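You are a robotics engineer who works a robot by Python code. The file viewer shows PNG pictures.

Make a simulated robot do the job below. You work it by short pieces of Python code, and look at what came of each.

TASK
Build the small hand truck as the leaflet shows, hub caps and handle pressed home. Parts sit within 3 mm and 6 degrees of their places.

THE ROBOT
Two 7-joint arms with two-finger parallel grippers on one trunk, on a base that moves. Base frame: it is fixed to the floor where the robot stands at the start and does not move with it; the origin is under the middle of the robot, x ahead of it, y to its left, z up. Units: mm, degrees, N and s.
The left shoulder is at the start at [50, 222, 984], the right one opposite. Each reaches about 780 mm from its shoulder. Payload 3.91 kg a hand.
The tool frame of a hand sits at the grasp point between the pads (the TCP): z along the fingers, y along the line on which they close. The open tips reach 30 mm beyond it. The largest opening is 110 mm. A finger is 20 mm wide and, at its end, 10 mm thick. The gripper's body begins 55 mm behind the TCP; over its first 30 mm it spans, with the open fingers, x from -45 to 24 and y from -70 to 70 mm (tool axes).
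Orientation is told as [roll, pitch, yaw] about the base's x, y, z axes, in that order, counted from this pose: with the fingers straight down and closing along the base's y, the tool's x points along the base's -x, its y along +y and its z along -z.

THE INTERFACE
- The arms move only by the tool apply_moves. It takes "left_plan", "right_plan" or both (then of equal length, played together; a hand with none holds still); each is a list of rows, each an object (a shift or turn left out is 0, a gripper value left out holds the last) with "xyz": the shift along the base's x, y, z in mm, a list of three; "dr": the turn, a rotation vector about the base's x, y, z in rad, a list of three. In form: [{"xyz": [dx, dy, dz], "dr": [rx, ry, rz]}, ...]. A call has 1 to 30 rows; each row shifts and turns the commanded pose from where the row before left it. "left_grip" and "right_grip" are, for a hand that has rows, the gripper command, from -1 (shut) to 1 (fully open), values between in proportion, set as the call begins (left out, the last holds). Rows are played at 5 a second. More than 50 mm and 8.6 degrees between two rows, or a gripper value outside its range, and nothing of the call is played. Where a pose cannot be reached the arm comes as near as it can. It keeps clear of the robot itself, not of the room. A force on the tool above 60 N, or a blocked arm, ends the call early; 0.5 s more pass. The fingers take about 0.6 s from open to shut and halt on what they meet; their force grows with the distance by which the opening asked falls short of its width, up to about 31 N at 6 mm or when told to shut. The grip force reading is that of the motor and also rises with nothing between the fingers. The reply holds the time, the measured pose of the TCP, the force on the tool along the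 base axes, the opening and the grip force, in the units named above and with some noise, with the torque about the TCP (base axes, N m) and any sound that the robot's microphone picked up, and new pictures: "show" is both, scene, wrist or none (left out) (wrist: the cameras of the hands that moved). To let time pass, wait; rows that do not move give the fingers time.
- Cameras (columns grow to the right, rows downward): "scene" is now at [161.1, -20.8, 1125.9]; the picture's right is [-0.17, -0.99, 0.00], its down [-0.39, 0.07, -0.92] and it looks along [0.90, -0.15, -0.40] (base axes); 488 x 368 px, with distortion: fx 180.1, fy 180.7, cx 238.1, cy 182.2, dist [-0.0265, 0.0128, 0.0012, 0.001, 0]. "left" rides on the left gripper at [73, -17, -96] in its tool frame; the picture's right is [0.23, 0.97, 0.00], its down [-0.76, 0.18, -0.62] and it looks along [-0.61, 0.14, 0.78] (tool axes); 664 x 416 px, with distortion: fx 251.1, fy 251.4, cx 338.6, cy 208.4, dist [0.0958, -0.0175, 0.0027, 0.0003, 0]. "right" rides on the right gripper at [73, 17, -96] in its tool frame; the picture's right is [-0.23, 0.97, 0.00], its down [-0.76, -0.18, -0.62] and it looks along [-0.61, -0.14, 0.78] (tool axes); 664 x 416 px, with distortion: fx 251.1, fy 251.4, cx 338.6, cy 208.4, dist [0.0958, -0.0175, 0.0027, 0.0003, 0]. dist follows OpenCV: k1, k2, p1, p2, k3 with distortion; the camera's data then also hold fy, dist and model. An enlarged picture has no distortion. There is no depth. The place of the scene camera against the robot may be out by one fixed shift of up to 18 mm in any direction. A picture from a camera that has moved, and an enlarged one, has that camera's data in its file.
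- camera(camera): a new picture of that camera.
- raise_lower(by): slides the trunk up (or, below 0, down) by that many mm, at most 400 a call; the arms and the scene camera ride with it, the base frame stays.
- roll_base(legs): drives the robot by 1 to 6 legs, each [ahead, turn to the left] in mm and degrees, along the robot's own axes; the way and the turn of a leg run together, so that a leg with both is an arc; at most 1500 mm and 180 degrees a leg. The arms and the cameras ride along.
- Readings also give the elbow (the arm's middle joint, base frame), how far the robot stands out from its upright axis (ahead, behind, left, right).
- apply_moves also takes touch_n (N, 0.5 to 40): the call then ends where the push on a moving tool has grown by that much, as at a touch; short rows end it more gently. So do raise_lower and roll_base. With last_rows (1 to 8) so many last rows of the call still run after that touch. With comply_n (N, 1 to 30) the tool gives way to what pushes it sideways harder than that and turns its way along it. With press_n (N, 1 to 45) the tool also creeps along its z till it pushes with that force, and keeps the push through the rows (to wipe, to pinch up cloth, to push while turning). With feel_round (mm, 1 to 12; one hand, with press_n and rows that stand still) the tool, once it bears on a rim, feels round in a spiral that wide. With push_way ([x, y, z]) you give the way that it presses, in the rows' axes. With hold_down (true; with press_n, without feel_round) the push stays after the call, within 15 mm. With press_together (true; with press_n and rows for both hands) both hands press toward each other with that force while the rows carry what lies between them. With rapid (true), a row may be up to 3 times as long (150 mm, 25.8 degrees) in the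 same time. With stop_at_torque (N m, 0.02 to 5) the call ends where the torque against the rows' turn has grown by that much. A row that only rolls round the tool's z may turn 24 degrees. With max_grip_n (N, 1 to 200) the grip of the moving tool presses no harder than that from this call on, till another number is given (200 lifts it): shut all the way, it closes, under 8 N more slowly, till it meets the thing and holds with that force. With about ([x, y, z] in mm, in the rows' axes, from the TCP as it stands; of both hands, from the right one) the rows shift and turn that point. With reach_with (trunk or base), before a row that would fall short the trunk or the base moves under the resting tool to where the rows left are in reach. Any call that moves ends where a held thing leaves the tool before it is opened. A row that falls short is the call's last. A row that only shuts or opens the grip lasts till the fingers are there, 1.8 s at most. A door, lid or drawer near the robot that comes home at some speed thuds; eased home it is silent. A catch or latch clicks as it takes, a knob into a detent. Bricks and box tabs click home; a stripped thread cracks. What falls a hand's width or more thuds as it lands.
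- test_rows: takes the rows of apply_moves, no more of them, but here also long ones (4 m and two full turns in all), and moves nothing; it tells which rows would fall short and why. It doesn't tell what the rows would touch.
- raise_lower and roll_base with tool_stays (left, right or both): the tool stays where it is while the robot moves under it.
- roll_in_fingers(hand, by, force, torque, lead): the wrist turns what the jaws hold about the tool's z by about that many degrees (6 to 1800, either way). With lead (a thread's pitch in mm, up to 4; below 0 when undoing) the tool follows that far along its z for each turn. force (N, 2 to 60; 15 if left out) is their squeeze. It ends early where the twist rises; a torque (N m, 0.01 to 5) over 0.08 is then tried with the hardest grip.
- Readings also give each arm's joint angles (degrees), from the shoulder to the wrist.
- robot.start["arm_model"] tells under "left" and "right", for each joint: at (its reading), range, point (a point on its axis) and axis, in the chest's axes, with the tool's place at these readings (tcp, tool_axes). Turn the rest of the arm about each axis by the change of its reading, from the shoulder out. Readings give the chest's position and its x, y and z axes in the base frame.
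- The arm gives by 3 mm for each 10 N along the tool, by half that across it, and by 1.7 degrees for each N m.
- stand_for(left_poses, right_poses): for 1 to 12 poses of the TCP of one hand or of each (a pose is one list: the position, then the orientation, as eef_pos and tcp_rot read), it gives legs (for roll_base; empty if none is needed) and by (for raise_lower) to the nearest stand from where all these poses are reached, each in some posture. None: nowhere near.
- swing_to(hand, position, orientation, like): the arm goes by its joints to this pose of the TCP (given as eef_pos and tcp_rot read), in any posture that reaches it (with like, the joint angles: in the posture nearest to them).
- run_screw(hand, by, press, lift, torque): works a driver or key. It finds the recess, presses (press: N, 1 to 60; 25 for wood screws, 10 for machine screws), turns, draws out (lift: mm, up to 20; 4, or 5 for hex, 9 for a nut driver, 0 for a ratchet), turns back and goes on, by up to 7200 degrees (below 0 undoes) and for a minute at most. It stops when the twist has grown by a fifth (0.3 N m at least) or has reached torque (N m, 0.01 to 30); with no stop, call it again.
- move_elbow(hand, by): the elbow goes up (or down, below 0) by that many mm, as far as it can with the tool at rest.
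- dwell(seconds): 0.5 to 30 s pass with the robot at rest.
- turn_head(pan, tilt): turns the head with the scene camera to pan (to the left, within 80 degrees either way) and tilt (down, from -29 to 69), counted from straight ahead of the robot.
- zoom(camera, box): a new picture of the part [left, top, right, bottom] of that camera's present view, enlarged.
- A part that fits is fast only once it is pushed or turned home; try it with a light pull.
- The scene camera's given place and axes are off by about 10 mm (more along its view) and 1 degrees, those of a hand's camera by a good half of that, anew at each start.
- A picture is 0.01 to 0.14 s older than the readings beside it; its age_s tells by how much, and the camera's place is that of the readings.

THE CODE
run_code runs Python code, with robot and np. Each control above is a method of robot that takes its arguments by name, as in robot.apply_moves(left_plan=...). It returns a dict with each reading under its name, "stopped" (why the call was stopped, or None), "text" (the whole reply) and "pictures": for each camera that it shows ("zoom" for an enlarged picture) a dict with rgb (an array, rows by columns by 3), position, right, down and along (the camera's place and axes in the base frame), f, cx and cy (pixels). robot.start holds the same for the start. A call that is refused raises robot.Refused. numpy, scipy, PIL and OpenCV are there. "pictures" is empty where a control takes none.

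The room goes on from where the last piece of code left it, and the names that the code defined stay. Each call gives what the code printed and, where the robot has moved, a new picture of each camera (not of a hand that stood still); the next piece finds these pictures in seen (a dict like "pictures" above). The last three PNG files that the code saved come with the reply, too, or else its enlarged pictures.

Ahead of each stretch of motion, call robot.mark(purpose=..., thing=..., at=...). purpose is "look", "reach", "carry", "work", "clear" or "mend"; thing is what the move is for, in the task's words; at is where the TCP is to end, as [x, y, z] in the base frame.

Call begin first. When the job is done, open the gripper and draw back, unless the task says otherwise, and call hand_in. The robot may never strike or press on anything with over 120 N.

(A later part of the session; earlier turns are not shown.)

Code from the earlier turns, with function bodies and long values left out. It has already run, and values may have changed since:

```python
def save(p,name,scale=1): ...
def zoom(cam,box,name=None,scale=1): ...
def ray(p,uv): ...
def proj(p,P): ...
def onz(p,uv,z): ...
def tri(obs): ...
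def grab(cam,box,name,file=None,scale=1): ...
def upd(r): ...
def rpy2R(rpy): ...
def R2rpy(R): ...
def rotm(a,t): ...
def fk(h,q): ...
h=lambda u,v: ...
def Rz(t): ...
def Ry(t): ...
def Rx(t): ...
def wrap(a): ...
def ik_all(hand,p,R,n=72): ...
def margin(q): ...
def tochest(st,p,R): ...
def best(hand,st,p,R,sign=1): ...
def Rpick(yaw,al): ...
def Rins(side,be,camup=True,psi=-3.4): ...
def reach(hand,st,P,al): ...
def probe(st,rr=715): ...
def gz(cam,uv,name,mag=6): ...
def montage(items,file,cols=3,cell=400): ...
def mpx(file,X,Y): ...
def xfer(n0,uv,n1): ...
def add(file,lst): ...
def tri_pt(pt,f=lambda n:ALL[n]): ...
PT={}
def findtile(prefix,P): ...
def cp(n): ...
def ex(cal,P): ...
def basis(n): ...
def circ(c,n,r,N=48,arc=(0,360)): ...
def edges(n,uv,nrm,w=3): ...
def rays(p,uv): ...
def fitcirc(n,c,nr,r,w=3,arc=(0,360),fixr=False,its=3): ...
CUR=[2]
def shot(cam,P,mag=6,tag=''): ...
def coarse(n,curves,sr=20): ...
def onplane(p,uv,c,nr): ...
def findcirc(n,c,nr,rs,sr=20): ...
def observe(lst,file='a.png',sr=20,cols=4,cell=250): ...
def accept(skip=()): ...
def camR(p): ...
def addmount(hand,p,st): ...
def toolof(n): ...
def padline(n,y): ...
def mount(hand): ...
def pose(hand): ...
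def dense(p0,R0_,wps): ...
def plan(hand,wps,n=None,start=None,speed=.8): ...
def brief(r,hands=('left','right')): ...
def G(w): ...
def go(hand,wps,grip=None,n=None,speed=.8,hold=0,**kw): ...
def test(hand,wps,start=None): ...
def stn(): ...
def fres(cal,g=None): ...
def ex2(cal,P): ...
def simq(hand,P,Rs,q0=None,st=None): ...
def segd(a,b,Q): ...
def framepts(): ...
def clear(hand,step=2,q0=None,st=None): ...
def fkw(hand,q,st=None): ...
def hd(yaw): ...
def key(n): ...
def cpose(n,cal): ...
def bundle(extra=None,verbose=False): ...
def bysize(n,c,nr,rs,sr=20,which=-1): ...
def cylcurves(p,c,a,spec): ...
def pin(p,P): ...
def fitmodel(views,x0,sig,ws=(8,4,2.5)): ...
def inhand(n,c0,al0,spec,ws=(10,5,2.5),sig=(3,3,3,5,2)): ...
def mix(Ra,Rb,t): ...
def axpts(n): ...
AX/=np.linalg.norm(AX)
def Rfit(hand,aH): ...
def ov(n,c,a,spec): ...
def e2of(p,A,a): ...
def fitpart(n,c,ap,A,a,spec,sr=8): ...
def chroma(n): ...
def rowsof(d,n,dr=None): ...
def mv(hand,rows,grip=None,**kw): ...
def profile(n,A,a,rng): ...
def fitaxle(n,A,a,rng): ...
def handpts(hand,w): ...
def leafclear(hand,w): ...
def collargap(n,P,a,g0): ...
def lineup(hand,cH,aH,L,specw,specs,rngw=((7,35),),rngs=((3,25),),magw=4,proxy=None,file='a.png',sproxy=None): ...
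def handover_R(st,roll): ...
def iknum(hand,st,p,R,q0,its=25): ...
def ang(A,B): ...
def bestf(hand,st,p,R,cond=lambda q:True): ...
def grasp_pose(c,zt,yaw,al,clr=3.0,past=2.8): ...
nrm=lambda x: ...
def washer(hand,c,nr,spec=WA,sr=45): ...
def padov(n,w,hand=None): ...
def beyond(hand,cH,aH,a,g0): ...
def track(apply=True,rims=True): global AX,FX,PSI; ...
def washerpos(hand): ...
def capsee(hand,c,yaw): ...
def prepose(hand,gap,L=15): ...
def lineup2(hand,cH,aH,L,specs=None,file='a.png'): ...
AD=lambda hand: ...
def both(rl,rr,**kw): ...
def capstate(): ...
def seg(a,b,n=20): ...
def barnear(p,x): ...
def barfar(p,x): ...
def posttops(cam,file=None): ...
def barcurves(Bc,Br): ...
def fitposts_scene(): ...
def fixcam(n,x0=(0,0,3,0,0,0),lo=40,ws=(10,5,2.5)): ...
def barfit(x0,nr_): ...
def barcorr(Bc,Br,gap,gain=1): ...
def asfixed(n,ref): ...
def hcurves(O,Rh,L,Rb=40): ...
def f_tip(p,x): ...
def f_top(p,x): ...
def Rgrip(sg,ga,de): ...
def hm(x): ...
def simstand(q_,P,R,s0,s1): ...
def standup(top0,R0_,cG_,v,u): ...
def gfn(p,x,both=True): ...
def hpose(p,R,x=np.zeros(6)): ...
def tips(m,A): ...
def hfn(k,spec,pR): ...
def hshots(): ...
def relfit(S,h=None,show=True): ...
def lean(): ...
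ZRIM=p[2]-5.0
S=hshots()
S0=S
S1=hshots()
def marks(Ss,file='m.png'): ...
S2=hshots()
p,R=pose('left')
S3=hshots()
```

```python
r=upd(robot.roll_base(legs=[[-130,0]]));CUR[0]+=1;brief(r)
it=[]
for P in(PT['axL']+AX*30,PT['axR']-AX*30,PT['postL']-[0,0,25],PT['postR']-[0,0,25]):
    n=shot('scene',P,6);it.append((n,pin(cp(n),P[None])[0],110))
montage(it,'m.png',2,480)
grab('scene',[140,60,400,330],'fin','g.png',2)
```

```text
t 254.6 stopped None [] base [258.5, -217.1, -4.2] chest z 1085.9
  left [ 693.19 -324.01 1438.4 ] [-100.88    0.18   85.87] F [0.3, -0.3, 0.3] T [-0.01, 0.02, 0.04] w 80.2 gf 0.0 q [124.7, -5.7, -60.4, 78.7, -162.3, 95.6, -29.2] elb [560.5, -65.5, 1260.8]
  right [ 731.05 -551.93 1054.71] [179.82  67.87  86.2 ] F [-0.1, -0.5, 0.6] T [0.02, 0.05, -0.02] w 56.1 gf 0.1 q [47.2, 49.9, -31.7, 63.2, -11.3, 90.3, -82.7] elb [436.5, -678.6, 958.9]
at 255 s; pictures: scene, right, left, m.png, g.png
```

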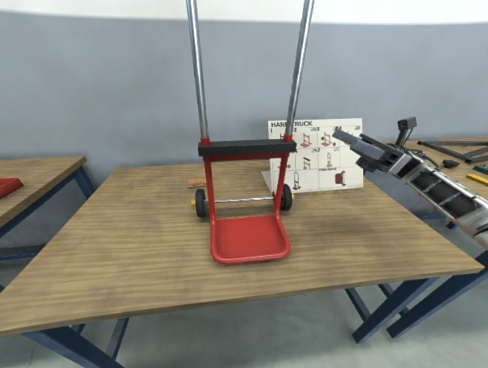

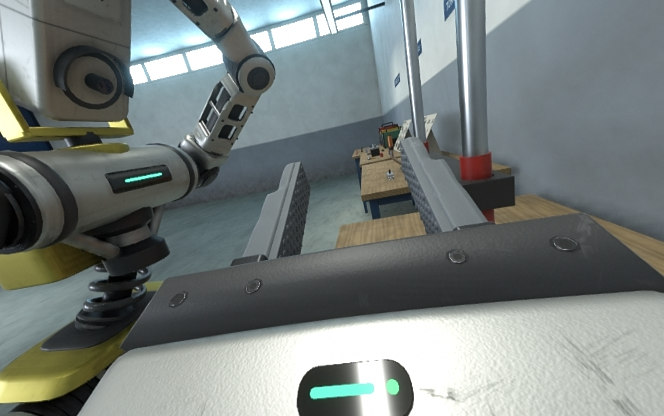

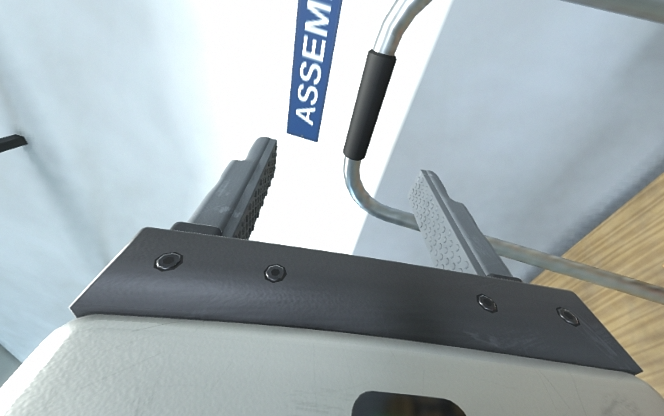

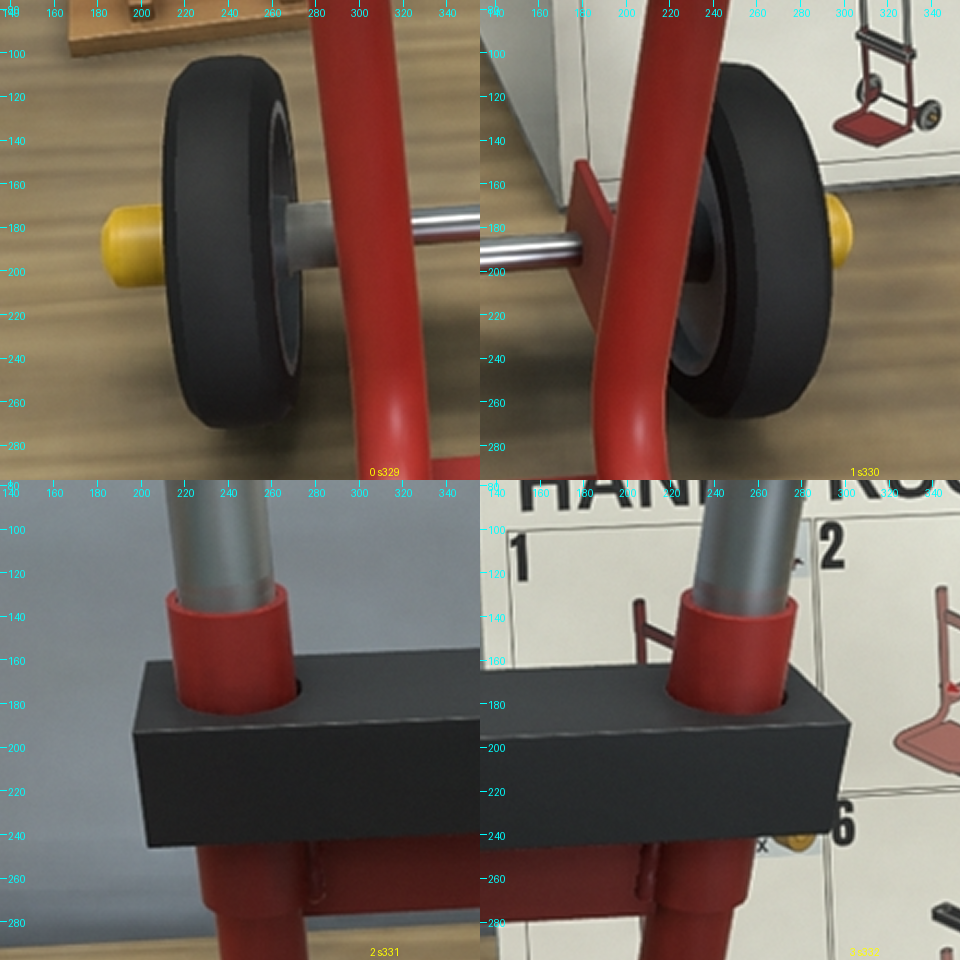

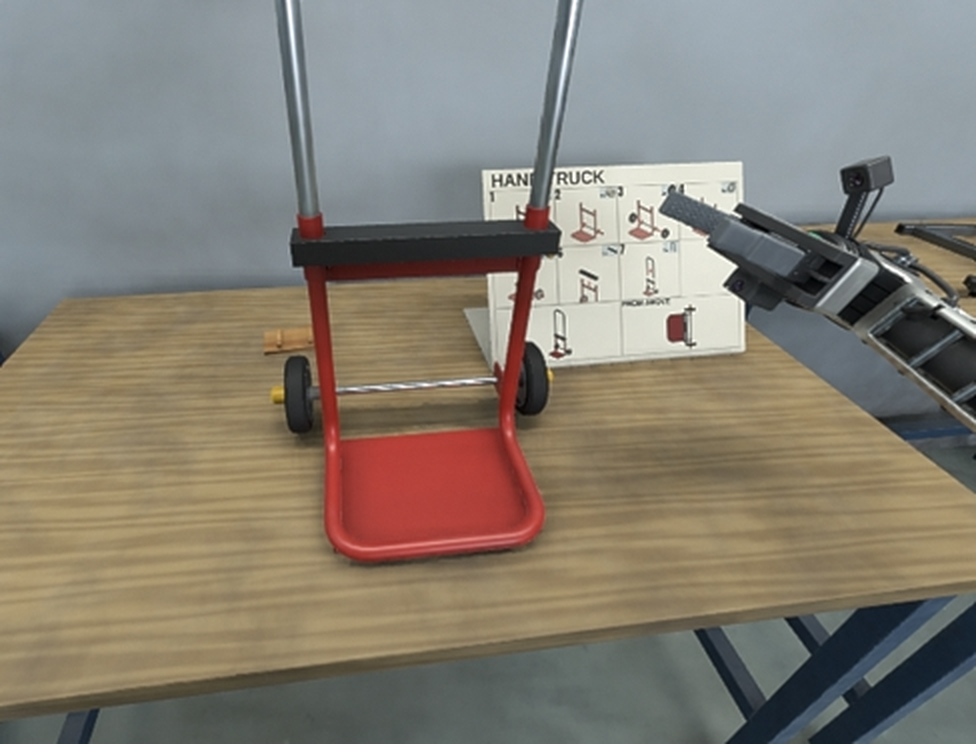

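Request:
hand_in()

```text
Handed in.
```

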